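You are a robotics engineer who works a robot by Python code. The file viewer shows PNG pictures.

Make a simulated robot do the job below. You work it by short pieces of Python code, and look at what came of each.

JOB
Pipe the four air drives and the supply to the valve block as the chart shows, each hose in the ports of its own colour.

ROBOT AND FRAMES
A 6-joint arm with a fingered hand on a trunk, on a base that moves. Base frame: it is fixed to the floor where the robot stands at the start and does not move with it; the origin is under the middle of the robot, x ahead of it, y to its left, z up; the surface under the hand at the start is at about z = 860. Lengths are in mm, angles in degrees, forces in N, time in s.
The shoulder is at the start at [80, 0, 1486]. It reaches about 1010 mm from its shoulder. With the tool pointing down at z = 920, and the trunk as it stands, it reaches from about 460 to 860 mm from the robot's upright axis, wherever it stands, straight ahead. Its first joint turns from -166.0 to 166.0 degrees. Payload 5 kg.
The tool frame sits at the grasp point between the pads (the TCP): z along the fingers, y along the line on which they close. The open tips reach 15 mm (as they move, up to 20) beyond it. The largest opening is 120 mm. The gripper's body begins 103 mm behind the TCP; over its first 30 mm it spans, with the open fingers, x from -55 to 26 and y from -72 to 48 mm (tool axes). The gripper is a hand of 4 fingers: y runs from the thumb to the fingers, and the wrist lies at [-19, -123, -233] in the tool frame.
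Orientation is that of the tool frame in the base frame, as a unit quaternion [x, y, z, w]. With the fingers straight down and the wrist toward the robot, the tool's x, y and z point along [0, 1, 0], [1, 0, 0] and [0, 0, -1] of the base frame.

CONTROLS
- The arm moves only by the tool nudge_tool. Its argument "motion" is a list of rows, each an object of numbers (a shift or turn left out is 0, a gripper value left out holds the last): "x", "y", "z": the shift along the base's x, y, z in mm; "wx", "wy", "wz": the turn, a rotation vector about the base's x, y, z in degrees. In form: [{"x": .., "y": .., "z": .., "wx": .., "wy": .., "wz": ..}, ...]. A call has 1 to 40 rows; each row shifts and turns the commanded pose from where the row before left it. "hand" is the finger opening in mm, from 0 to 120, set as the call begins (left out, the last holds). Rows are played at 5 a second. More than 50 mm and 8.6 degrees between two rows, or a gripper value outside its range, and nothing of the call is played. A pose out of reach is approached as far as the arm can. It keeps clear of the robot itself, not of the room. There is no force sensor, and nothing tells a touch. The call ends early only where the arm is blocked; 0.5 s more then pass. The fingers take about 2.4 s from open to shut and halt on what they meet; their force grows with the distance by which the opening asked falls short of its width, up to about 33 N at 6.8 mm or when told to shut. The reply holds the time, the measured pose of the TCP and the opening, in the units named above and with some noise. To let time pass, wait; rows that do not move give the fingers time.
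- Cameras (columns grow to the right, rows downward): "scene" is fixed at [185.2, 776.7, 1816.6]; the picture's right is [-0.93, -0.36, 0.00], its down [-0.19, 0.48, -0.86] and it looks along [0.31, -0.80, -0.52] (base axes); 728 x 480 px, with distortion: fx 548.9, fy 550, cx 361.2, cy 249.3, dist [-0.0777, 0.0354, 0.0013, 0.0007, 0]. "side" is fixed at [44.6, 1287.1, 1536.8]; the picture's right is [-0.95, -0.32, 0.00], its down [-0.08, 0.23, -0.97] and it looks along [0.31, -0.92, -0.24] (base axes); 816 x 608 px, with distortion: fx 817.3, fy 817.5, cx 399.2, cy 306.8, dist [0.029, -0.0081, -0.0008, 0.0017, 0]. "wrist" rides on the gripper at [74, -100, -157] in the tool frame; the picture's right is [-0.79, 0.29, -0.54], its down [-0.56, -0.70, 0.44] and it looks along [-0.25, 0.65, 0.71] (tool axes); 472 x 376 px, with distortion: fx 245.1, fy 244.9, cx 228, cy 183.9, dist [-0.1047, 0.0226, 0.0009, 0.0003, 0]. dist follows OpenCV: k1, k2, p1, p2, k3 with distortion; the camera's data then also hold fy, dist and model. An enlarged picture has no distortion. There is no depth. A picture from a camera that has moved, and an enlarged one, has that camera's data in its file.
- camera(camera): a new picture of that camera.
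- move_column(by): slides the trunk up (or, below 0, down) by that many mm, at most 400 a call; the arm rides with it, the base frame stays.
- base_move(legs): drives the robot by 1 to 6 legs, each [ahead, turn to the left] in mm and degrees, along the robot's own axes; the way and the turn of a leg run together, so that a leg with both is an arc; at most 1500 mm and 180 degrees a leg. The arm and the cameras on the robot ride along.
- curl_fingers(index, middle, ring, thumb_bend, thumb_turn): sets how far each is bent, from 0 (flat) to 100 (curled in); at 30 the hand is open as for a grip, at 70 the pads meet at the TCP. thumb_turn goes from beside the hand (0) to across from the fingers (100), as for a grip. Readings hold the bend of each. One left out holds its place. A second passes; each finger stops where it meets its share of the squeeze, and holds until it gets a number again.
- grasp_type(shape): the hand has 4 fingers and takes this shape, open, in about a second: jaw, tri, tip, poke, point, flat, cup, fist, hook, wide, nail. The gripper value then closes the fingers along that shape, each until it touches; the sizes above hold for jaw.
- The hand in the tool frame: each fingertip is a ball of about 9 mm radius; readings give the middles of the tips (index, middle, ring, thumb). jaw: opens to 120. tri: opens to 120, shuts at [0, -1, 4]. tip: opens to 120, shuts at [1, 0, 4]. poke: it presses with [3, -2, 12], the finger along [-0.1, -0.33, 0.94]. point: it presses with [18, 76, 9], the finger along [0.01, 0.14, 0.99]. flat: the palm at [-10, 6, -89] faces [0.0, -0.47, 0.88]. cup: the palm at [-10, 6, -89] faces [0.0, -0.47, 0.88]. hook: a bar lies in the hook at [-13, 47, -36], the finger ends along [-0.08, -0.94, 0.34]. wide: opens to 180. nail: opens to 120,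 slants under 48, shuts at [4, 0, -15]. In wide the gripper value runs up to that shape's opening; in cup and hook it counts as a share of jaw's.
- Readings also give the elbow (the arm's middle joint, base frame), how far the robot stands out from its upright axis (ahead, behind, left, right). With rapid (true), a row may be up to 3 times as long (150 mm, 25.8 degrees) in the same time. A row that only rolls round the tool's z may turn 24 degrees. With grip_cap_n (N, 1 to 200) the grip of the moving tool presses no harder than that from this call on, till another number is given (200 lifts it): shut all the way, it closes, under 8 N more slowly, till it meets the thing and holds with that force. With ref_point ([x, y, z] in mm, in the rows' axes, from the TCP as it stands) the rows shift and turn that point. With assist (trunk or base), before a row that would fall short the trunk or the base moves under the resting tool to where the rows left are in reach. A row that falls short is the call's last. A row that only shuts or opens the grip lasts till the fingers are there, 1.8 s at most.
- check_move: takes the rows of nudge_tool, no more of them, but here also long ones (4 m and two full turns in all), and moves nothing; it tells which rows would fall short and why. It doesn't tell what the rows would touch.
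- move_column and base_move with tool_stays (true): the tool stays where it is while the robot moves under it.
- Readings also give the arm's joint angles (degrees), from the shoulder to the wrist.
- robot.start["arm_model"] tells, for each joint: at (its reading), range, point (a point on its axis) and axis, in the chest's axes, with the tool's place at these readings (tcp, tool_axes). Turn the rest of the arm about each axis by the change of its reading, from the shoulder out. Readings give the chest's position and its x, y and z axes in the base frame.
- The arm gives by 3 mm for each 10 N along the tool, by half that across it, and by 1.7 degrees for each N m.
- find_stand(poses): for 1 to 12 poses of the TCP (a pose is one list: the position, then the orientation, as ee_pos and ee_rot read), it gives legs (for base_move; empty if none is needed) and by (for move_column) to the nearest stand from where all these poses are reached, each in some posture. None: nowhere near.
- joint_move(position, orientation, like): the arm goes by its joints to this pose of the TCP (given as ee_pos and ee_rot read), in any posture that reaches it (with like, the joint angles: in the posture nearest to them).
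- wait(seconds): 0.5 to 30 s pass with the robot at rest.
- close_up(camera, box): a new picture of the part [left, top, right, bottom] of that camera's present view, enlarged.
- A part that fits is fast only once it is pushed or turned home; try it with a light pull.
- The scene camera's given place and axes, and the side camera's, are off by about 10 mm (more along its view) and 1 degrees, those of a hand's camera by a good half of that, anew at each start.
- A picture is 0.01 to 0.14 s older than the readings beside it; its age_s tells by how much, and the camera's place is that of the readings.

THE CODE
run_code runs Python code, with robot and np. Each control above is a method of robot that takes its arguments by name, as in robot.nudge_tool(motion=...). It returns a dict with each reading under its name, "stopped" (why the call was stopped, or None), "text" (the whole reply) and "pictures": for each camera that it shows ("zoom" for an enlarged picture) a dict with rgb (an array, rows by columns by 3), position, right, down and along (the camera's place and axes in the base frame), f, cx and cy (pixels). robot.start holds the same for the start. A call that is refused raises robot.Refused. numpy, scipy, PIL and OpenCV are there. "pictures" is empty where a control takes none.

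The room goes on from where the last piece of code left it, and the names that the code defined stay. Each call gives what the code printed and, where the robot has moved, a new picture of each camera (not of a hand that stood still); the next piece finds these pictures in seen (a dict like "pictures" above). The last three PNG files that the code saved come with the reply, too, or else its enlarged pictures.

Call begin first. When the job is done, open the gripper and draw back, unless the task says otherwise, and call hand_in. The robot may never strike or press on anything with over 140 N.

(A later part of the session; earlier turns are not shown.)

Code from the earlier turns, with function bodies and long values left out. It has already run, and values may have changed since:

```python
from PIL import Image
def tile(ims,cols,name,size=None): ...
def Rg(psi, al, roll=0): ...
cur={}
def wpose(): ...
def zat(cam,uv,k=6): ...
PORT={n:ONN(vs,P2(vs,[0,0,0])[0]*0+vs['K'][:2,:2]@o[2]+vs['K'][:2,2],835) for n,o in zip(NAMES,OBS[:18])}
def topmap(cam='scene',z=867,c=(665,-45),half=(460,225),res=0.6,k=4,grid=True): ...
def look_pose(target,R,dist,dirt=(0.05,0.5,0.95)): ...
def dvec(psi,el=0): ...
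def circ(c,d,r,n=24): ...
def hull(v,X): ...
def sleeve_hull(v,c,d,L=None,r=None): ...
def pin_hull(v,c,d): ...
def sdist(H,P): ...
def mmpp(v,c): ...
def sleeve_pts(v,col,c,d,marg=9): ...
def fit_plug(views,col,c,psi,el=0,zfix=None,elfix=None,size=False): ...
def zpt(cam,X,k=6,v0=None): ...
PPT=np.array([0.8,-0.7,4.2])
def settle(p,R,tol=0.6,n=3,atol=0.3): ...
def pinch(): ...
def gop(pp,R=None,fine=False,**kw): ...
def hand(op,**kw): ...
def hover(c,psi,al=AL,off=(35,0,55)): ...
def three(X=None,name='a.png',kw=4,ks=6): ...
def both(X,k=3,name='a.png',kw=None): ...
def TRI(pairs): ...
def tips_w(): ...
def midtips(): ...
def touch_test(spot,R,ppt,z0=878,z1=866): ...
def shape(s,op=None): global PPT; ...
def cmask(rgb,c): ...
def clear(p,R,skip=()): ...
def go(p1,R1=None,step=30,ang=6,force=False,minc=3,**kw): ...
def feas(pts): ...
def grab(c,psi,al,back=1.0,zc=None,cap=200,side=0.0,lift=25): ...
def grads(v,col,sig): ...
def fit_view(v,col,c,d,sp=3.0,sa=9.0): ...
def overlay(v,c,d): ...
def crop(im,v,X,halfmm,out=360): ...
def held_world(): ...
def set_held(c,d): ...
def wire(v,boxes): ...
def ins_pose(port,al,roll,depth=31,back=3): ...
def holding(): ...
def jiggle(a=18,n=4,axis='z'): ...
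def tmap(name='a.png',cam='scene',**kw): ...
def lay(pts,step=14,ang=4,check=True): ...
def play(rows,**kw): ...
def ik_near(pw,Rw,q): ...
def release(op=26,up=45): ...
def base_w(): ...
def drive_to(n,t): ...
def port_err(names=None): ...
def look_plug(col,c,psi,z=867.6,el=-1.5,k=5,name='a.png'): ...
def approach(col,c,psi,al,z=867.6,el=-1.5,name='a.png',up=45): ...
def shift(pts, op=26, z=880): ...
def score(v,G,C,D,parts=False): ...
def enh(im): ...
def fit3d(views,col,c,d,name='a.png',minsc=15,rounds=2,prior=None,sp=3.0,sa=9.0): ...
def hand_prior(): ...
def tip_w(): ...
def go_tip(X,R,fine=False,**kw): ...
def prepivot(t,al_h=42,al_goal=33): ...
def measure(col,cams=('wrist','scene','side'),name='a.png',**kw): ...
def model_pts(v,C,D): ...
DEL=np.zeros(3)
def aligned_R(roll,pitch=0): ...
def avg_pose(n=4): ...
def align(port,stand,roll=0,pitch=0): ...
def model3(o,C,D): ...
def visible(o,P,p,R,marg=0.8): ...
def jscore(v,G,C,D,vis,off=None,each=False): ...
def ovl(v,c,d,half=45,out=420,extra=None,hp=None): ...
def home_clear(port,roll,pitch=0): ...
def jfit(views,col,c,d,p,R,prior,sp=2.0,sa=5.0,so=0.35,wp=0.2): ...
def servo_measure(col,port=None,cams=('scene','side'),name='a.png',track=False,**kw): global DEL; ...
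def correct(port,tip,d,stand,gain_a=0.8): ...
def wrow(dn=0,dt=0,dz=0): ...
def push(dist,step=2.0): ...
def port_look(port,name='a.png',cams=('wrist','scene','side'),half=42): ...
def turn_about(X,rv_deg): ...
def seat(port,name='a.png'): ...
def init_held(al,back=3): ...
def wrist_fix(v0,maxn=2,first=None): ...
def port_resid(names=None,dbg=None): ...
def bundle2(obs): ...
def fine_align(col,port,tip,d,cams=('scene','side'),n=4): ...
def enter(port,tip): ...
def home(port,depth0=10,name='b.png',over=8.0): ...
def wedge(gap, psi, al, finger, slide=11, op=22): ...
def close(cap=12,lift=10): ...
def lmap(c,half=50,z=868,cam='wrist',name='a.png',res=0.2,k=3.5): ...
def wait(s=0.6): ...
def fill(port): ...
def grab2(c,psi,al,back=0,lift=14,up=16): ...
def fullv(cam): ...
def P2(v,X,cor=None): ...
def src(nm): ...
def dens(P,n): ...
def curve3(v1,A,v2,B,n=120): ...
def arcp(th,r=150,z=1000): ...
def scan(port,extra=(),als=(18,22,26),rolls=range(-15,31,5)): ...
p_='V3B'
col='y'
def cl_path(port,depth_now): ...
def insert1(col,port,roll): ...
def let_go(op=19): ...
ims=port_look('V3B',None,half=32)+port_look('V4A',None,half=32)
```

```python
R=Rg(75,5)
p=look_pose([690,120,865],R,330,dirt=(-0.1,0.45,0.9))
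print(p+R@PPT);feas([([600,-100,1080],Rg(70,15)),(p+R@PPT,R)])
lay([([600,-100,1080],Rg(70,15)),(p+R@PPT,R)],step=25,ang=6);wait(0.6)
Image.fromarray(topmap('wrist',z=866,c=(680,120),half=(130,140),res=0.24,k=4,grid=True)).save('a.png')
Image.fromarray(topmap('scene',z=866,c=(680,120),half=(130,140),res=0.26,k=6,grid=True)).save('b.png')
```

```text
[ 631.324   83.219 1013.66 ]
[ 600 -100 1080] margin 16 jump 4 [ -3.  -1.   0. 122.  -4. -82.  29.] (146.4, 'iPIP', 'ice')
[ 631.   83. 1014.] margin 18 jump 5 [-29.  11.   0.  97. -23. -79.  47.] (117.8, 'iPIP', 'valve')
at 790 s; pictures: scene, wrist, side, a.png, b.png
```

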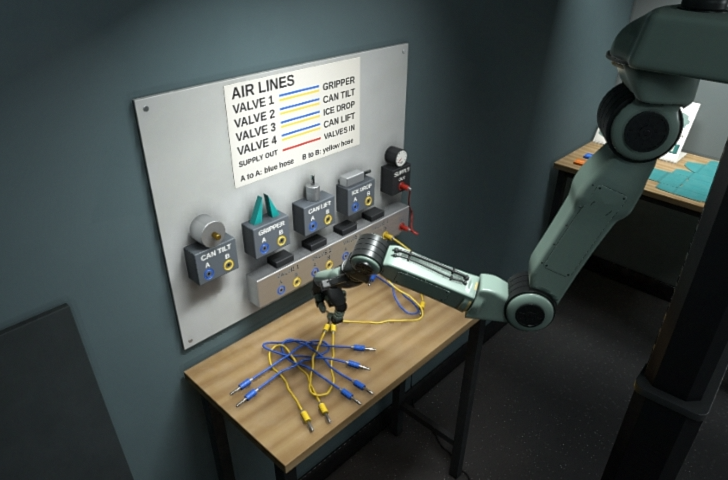

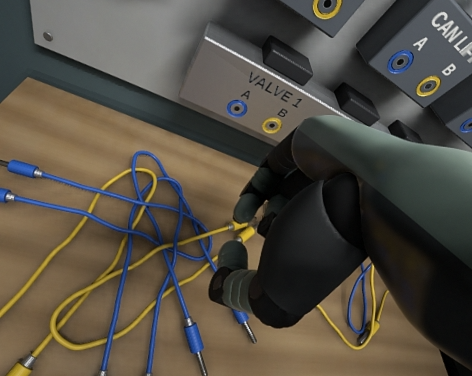

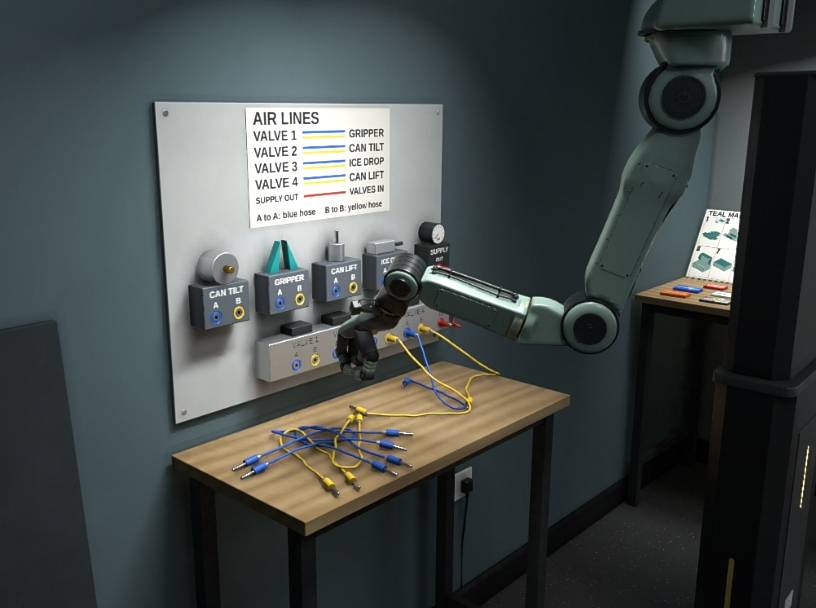

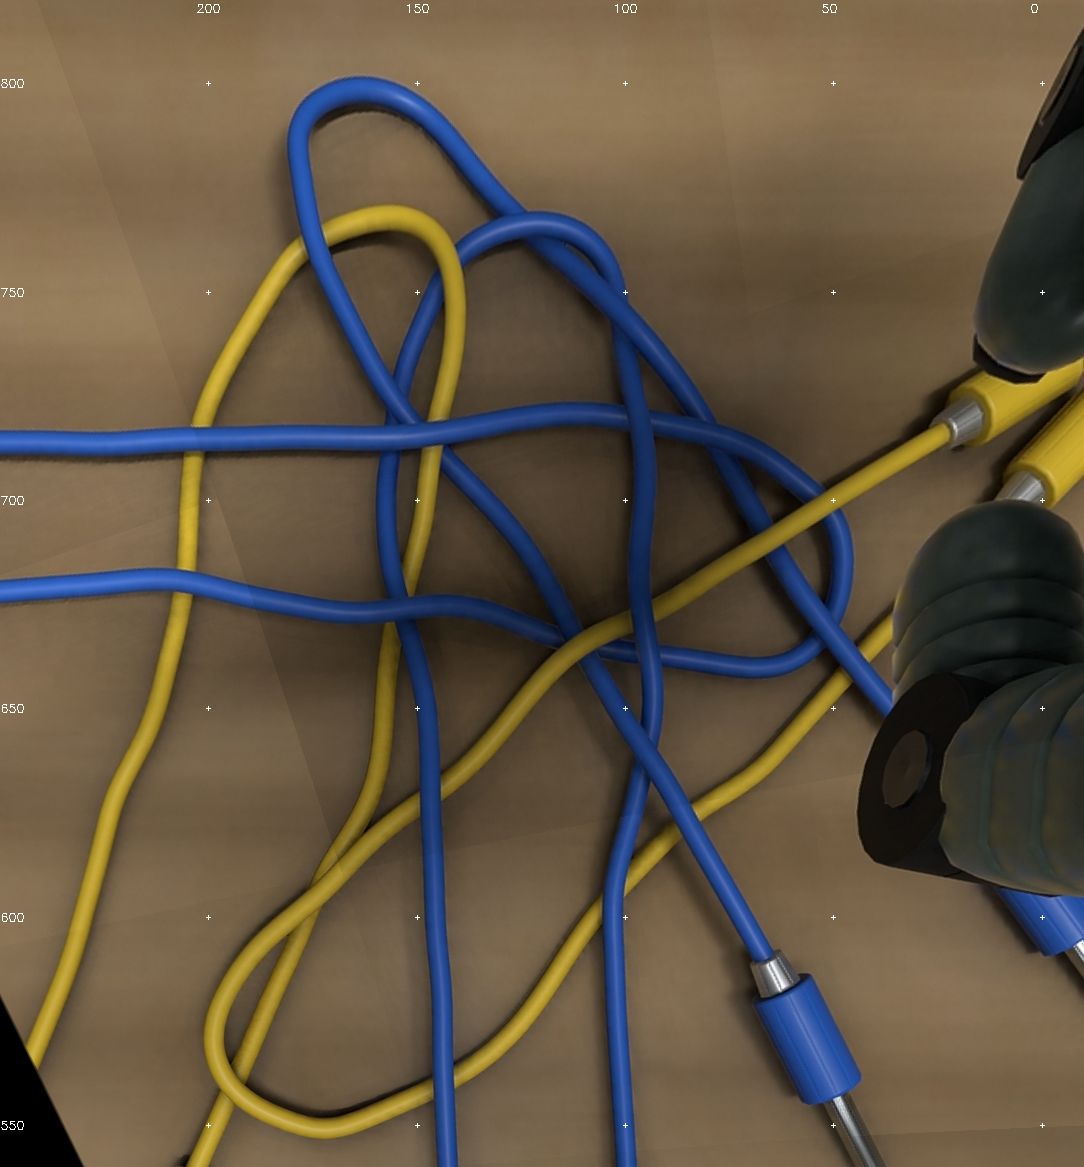

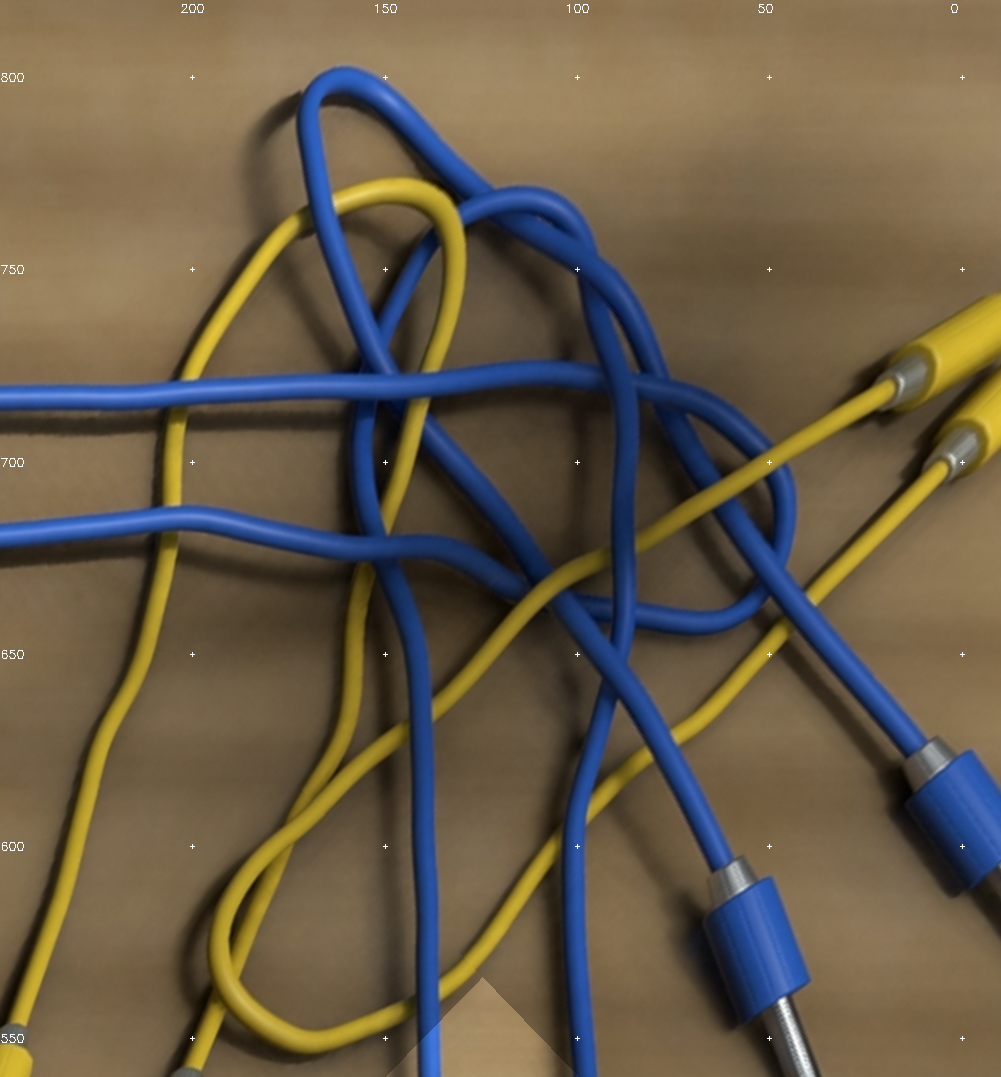

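```python
hand(26,grip_cap_n=200)
def approach_m(col,c,psi,al=0,up=45,name='a.png'):
    c=np.array([c[0],c[1],867.6],float);R=Rg(psi-180,al)
    gop(c-32*dvec(psi-180)+[0,0,up],R)
    return look_plug(col,c,psi,name=name)
lay([([590,-10,960],Rg(40,5))],step=25,ang=6)
c,psi=approach_m('b',[605,0],214,3)
W_=[([630,15,930],Rg(55,0)),([660,40,1000],Rg(95,-10)),([680,60,1070],Rg(130,-30)),([690,80,1150],Rg(150,-55)),([690,90,1250],Rg(150,-75)),([690,90,1350],Rg(150,-90)),([690,90,1440],Rg(150,-95))]
feas(W_)
```

```text
opening 26.0 [3.9, 22.3, -15.0] [3.5, -22.9, -16.6]
plug [605.5   0.9 867.6 217.5  -1.5] err 0.27
[630  15 930] margin 26 jump 6 [-28.  11.   0.  83. -34. -79.  67.] (72.5, 'rPIP', 'table')
[ 660   40 1000] margin 29 jump 7 [-24.  13.   0.  93. -21. -74.  18.] (87.9, 'iPIP', 'valve')
[ 680   60 1070] margin 31 jump 6 [-25.  14.   0. 100. -16. -71. -24.] (81.2, 'rPIP', 'grip')
[ 690   80 1150] margin 29 jump 5 [-28.  11.   0. 109. -19. -60. -49.] (82.9, 'rPIP', 'grip')
[ 690   90 1250] margin 29 jump 4 [-34.  11.   0. 115. -35. -55. -53.] (101.8, 'rPIP', 'grip')
[ 690   90 1350] margin 28 jump 2 [-36.  14.   0. 119. -41. -52. -62.] (128.9, 'iPIP', 'griptop')
[ 690   90 1440] margin 23 jump 3 [-36.  22.   0. 124. -38. -57. -72.] (159.2, 'iPIP', 'panel')
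at 794 s; pictures: scene, wrist, side, a.png
```

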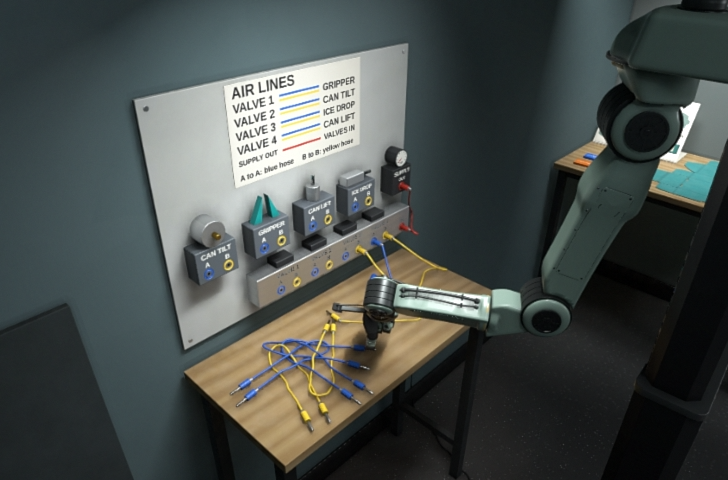

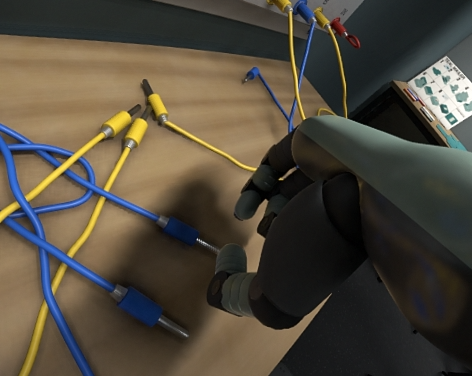

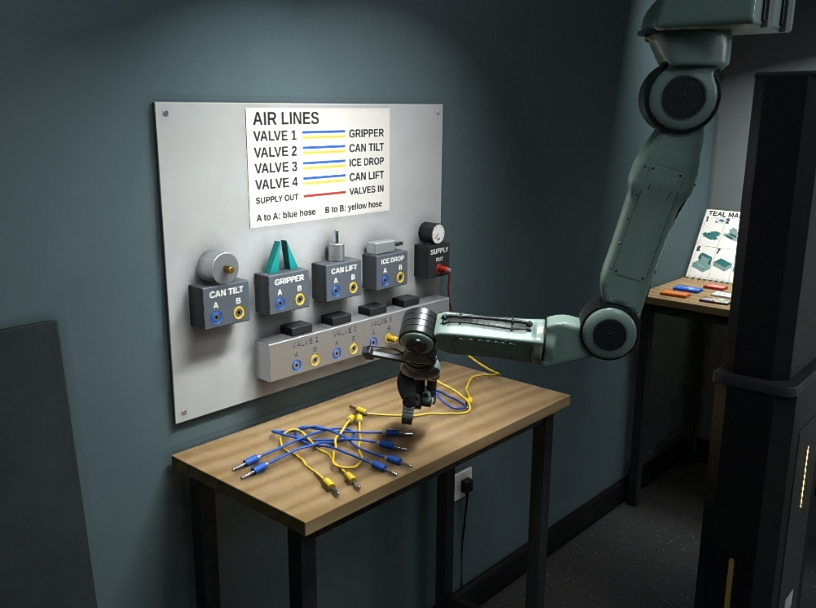

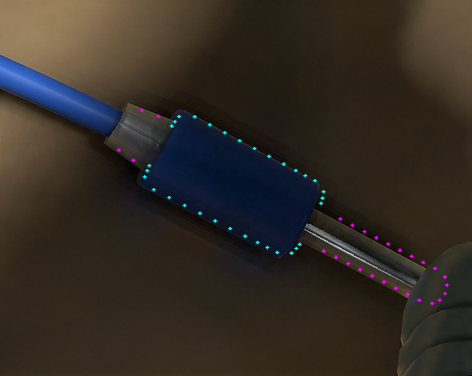

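```python
grab2(c,216-180,0,back=0,lift=16,up=22)
assert holding()
lay(W_[:3],step=10,ang=4);wait(0.5);print(cur['opening'])
a=both([660,100,950],2.6)
```

```text
down [ 0.7 -0.6  2.3]
closed 8.2 [5.0, 11.5, -14.9] [1.6, -14.8, -18.0]
lifted 7.8
7.0
at 812 s; pictures: scene, wrist, side, a.png
```

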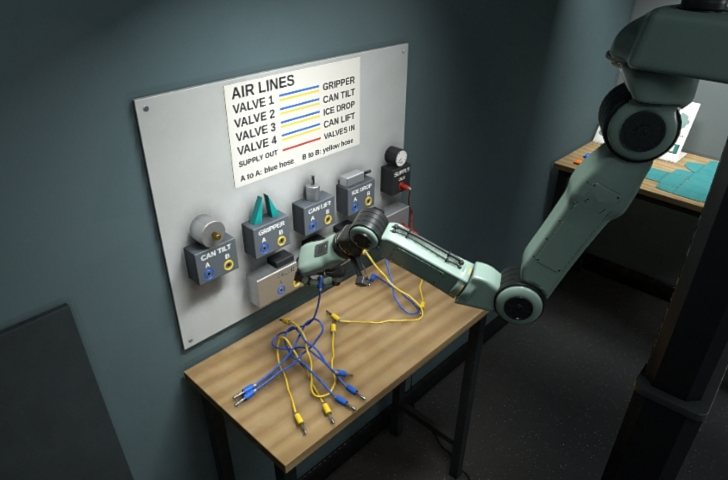

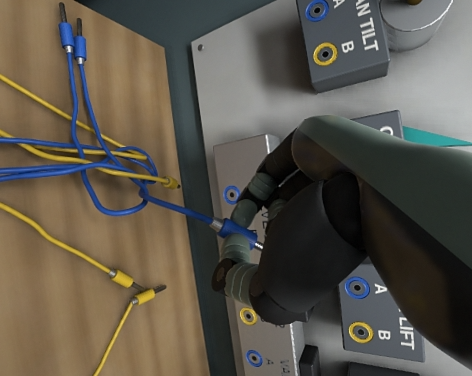

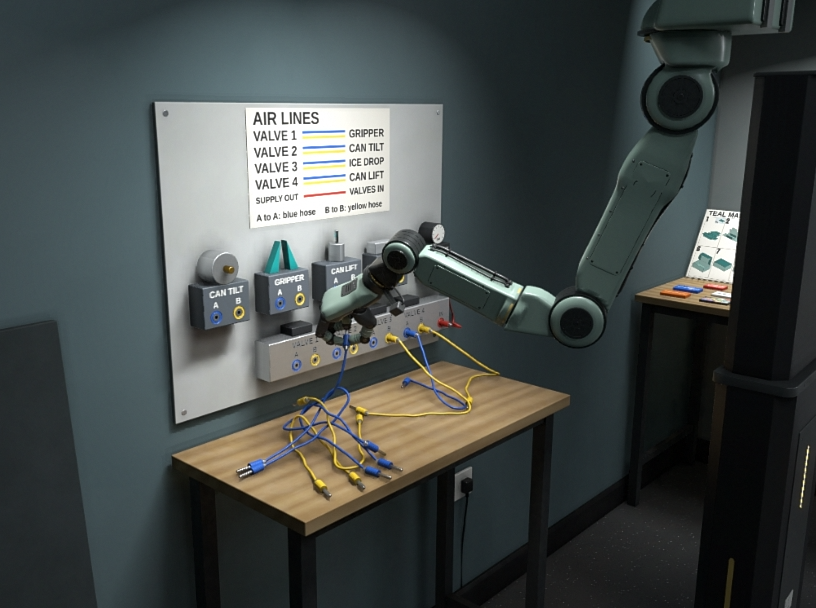

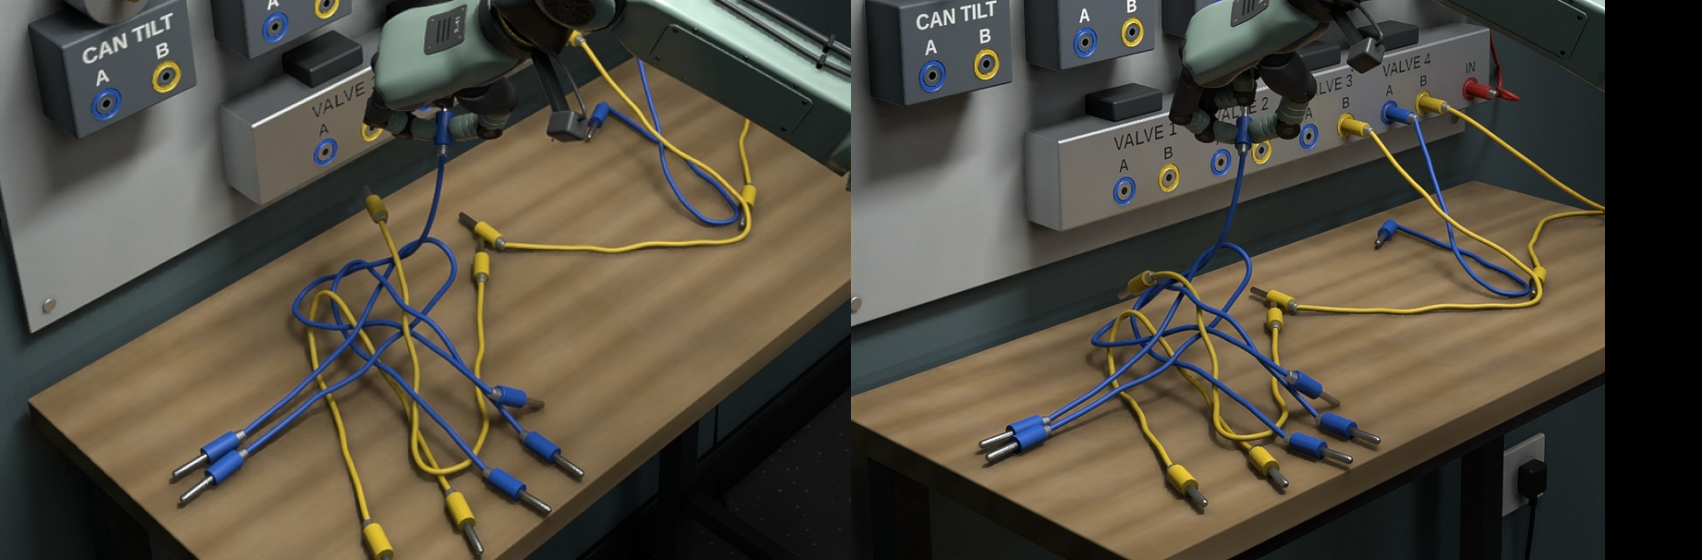

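```python
lay([([705,110,1110],Rg(148,-50)),([710,130,1160],Rg(150,-65))],step=10,ang=4);jiggle(20,3);wait(0.6);print(cur['opening'])
a=both([680,130,980],2.6)
```

```text
7.1
at 819 s; pictures: scene, wrist, side, a.png
```

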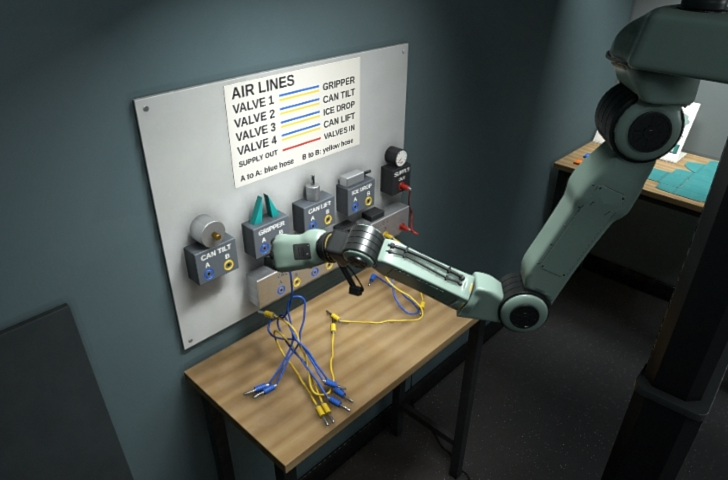

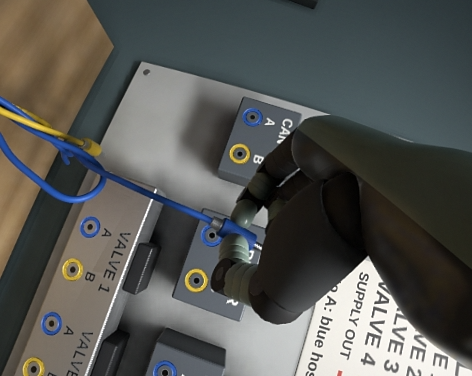

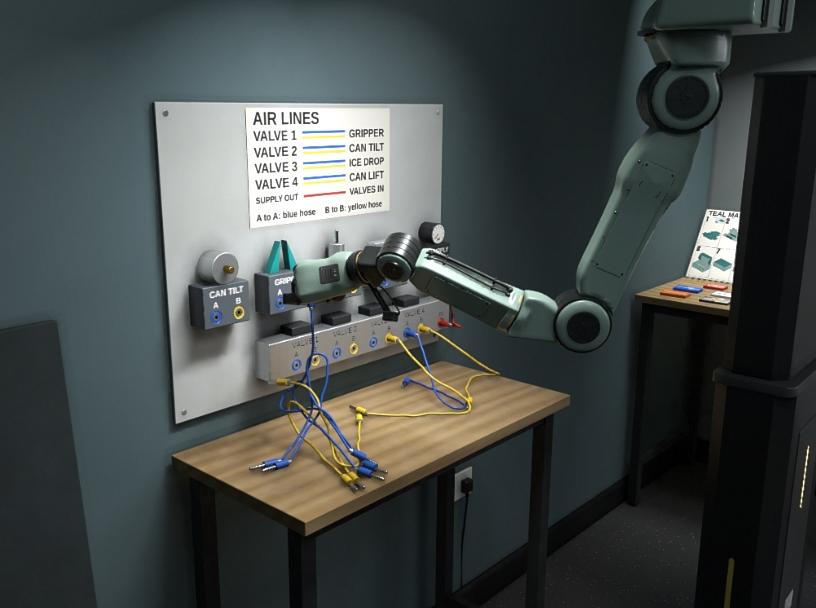

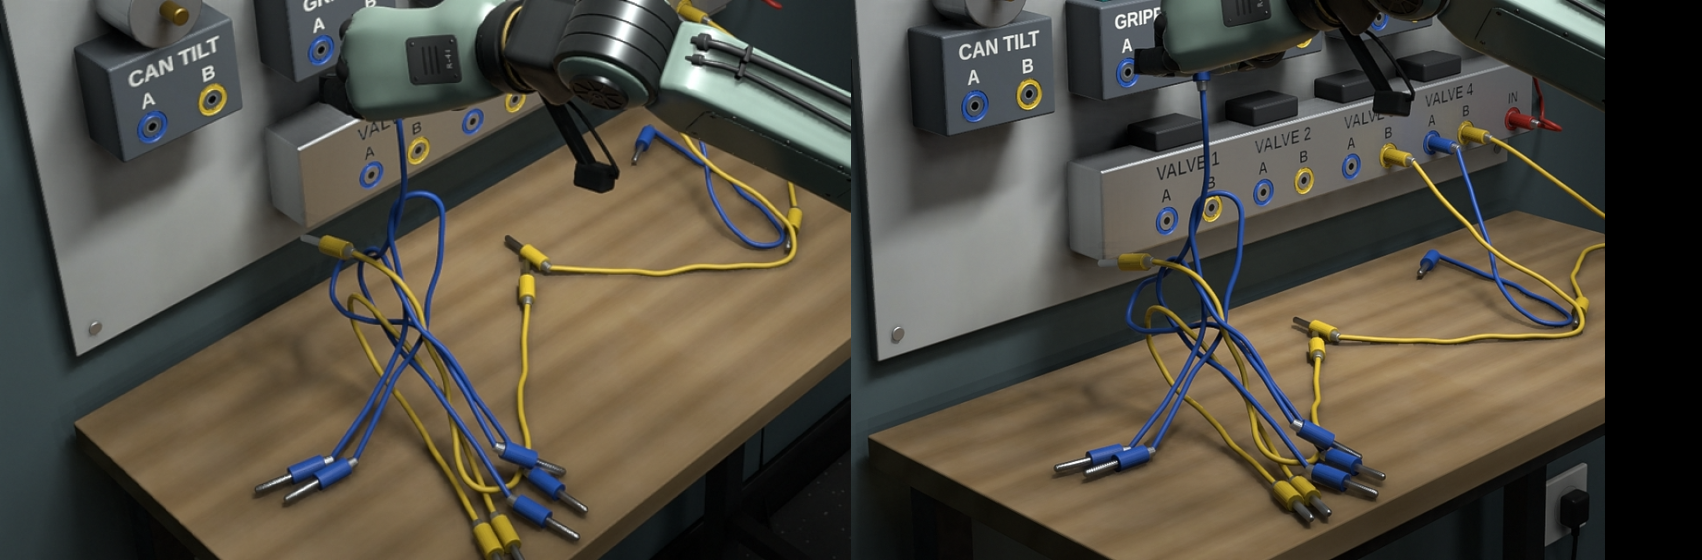

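```python
lay([([710,135,1240],Rg(150,-80))],step=10,ang=4);jiggle(20,3);wait(0.6);print(cur['opening'])
a=both([680,130,1020],2.6)
```

```text
7.4
at 827 s; pictures: scene, wrist, side, a.png
```

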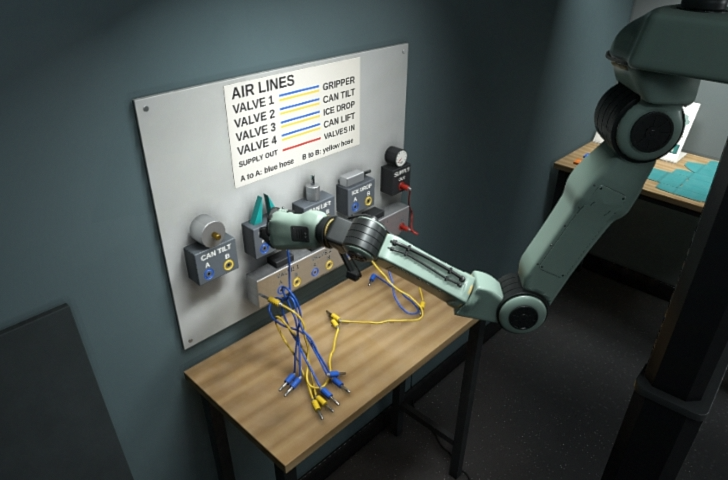

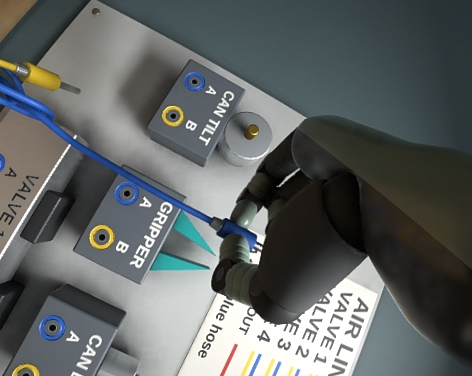

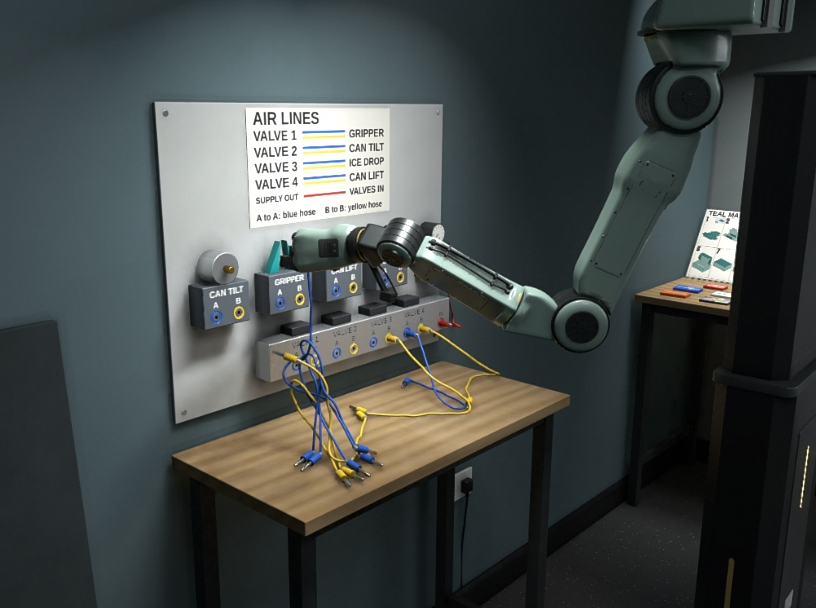

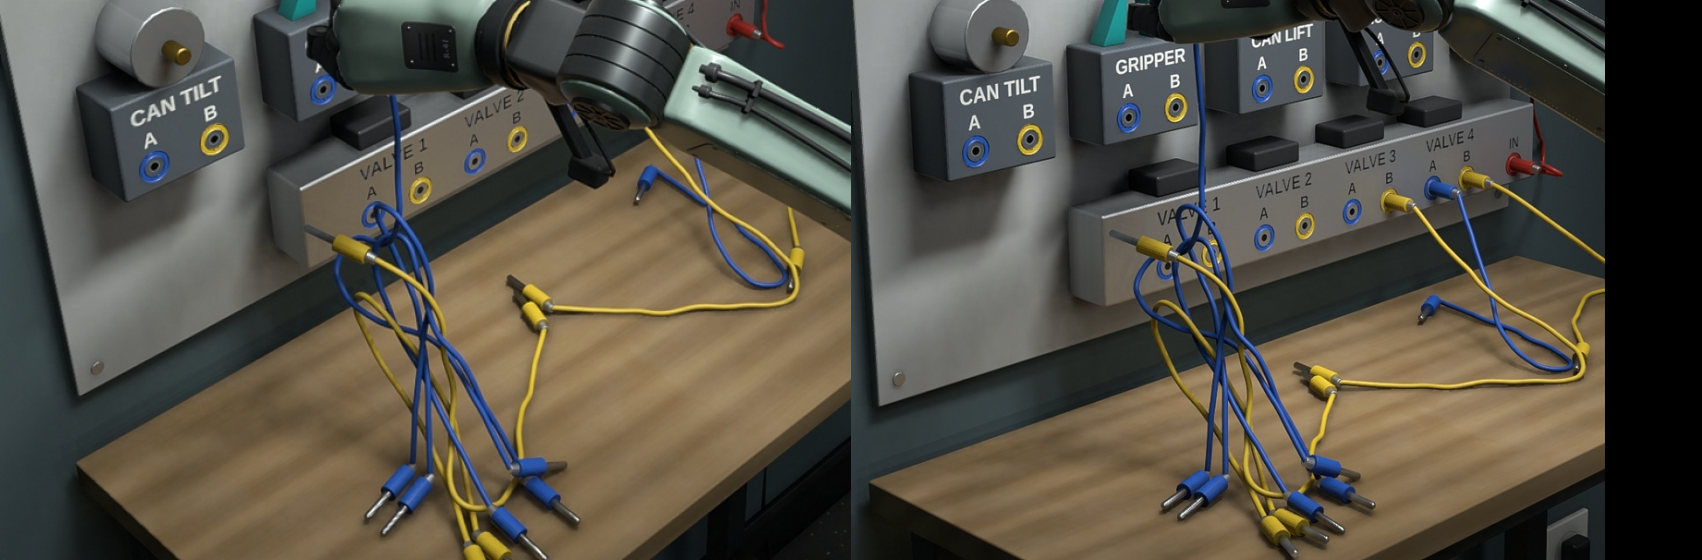

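```python
lay([([700,135,1300],Rg(150,-88))],step=8,ang=4);jiggle(20,3);wait(0.6);print(cur['opening'])
a=both([680,130,1020],2.6)
```

```text
7.5
at 832 s; pictures: scene, wrist, side, a.png
```

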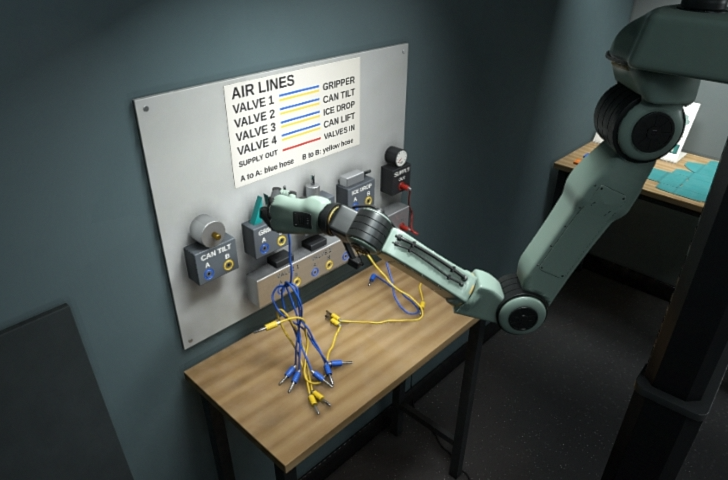

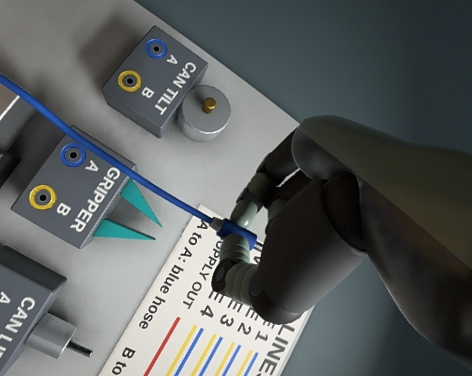

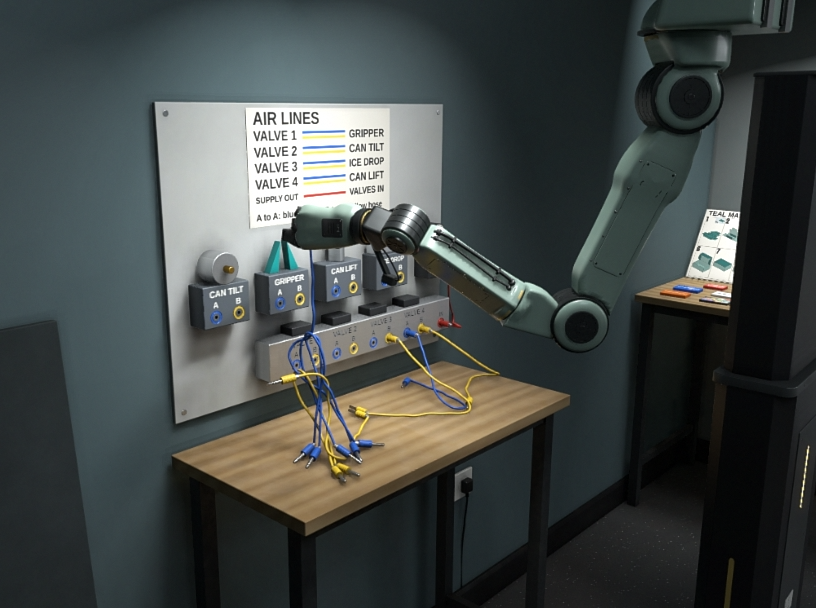

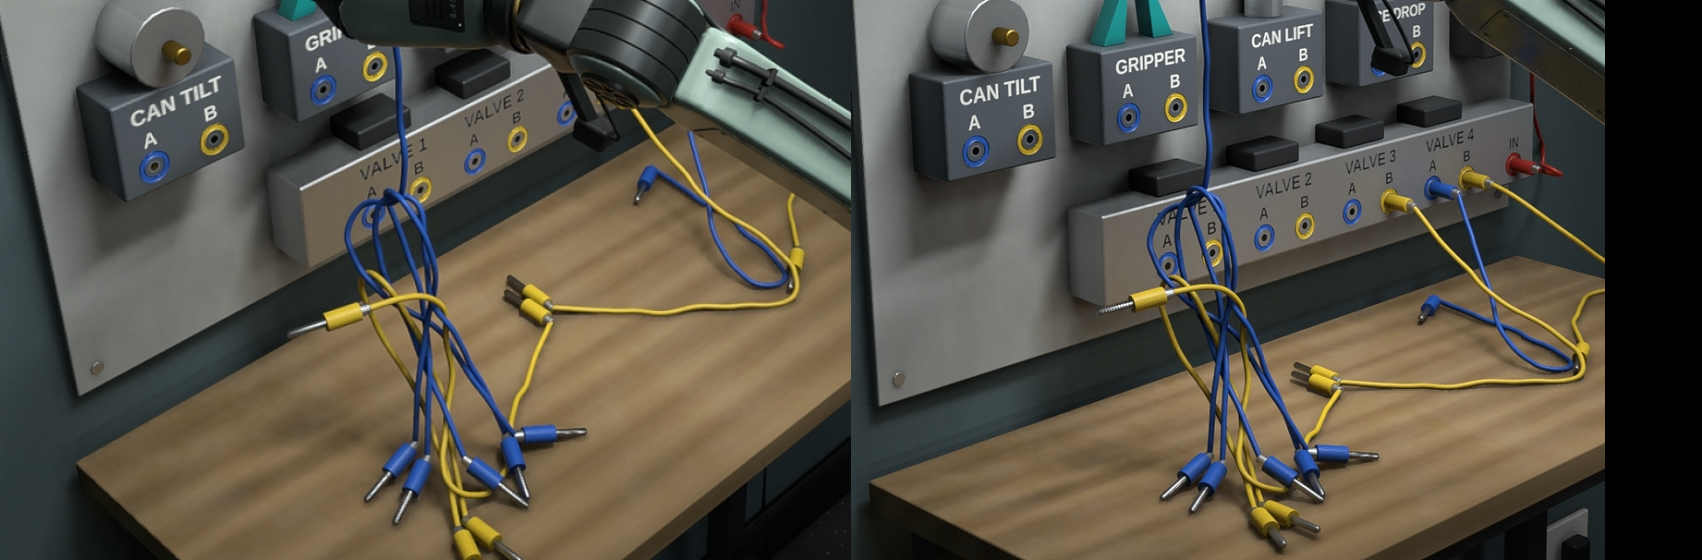

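```python
lay([([690,135,1355],Rg(150,-92))],step=6,ang=4);jiggle(16,3);wait(0.6);print(cur['opening'])
a=both([680,130,1020],2.6)
```

```text
7.5
at 837 s; pictures: scene, wrist, side, a.png
```

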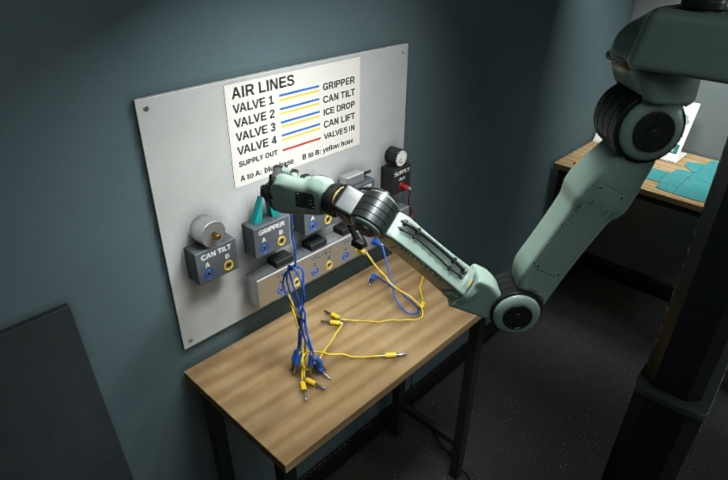

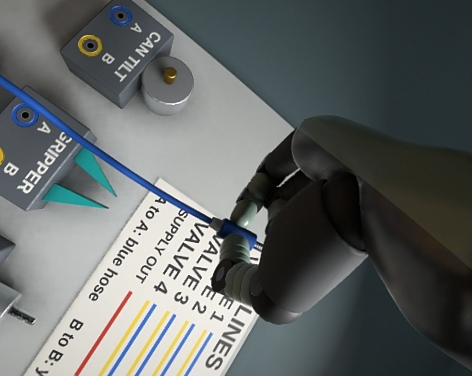

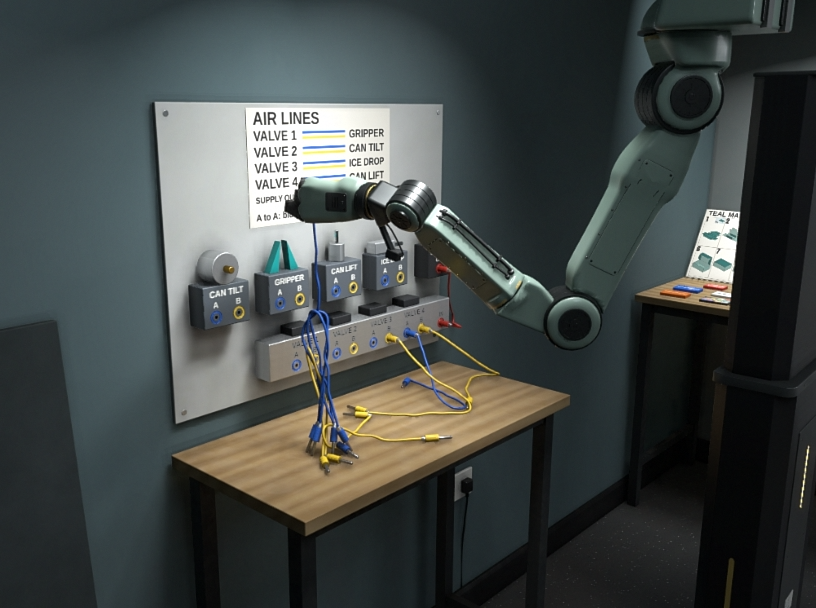

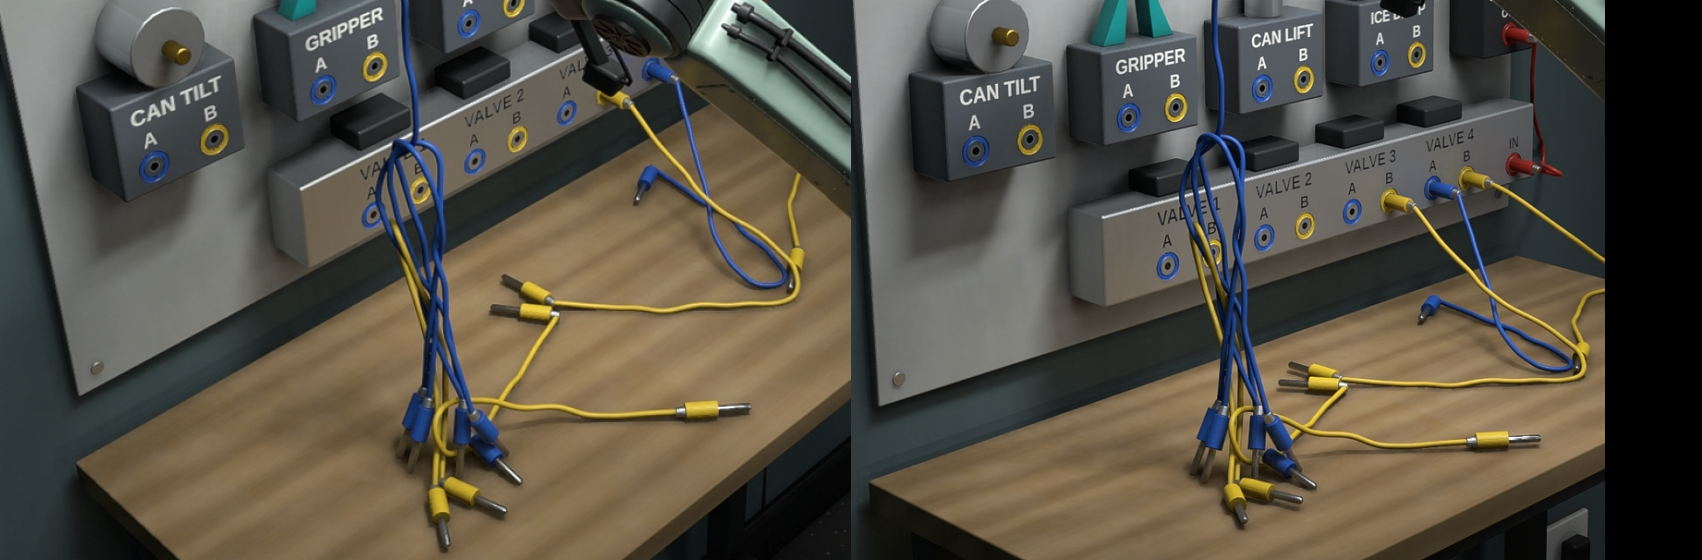

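```python
play([dict(z=5)]*4+[{}]);jiggle(30,4);wait(0.8);print(cur['opening'])
X=pinch()+[0,0,-250]
tile([zpt('scene',X+[0,0,-20],6)['rgb'],zpt('side',X+[0,0,-20],6)['rgb'],zpt('scene',[X[0],X[1],920],6)['rgb'],zpt('side',[X[0],X[1],920],6)['rgb']],2,'a.png',520)
```

```text
7.5
at 842 s; pictures: scene, wrist, side, a.png
```

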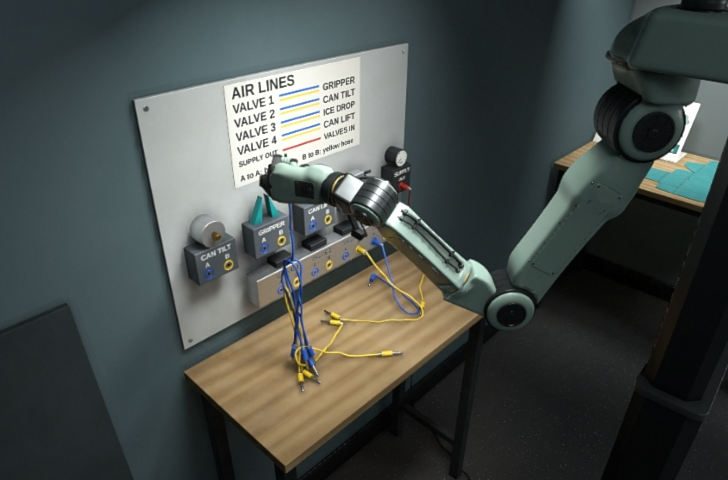

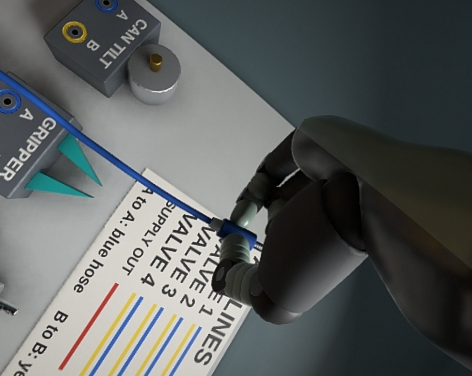

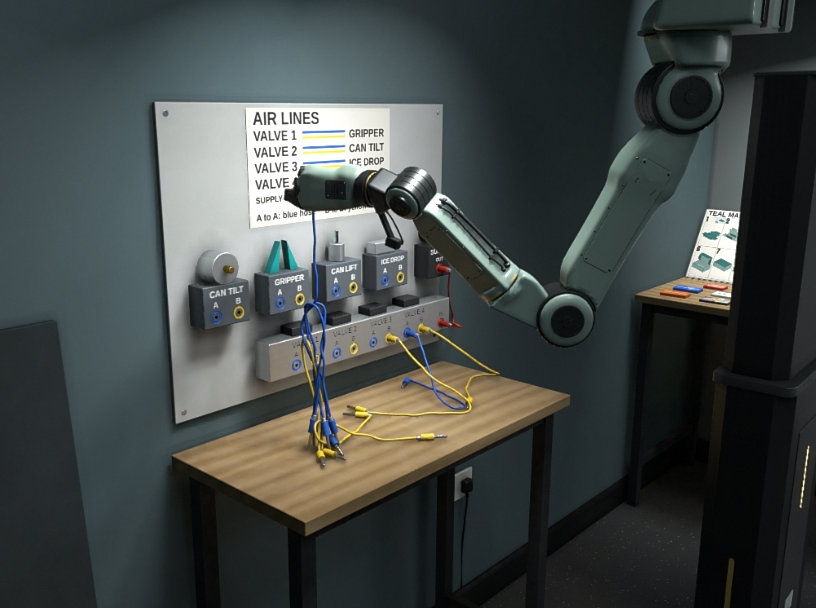

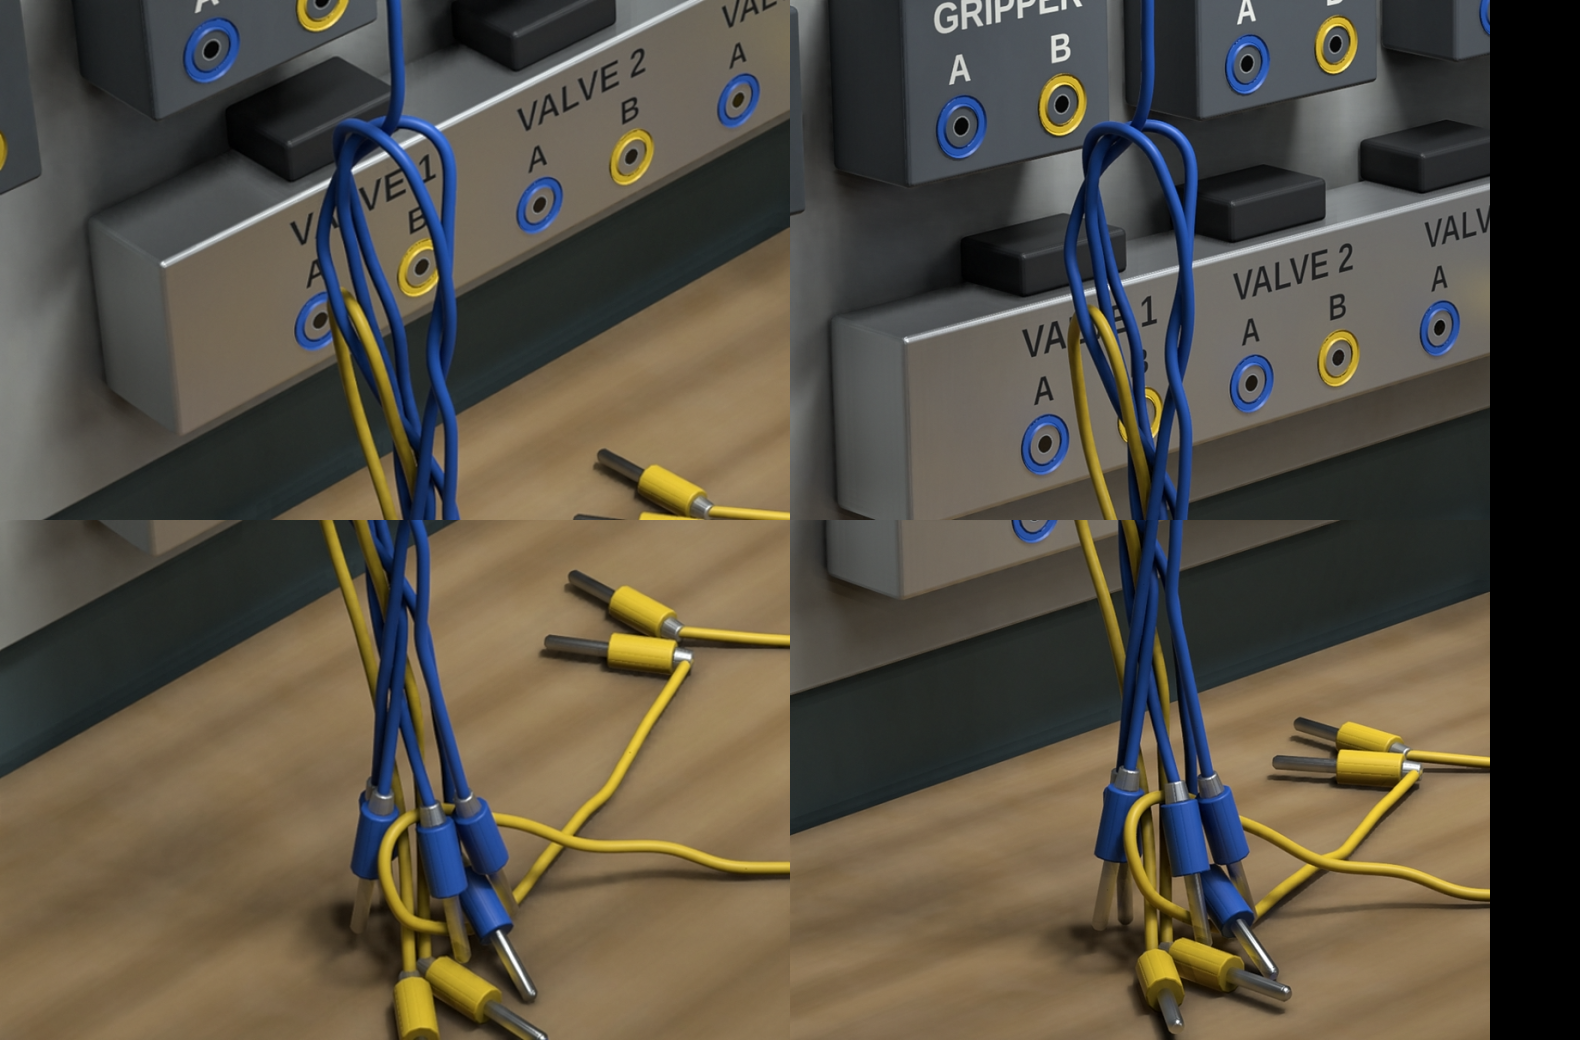

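```python
play([dict(z=5)]*10+[{}]);wait(0.5);jiggle(22,4);wait(0.8);print(cur['opening'],pinch())
def look4(dz=-270):
    X=pinch()+[0,0,dz]
    tile([zpt('scene',X,6)['rgb'],zpt('side',X,6)['rgb'],zpt('scene',[X[0],X[1],920],5)['rgb'],zpt('side',[X[0],X[1],920],5)['rgb']],2,'a.png',480)
look4(-300)
```

```text
7.5 [ 690.003  135.955 1426.413]
at 848 s; pictures: scene, wrist, side, a.png
```

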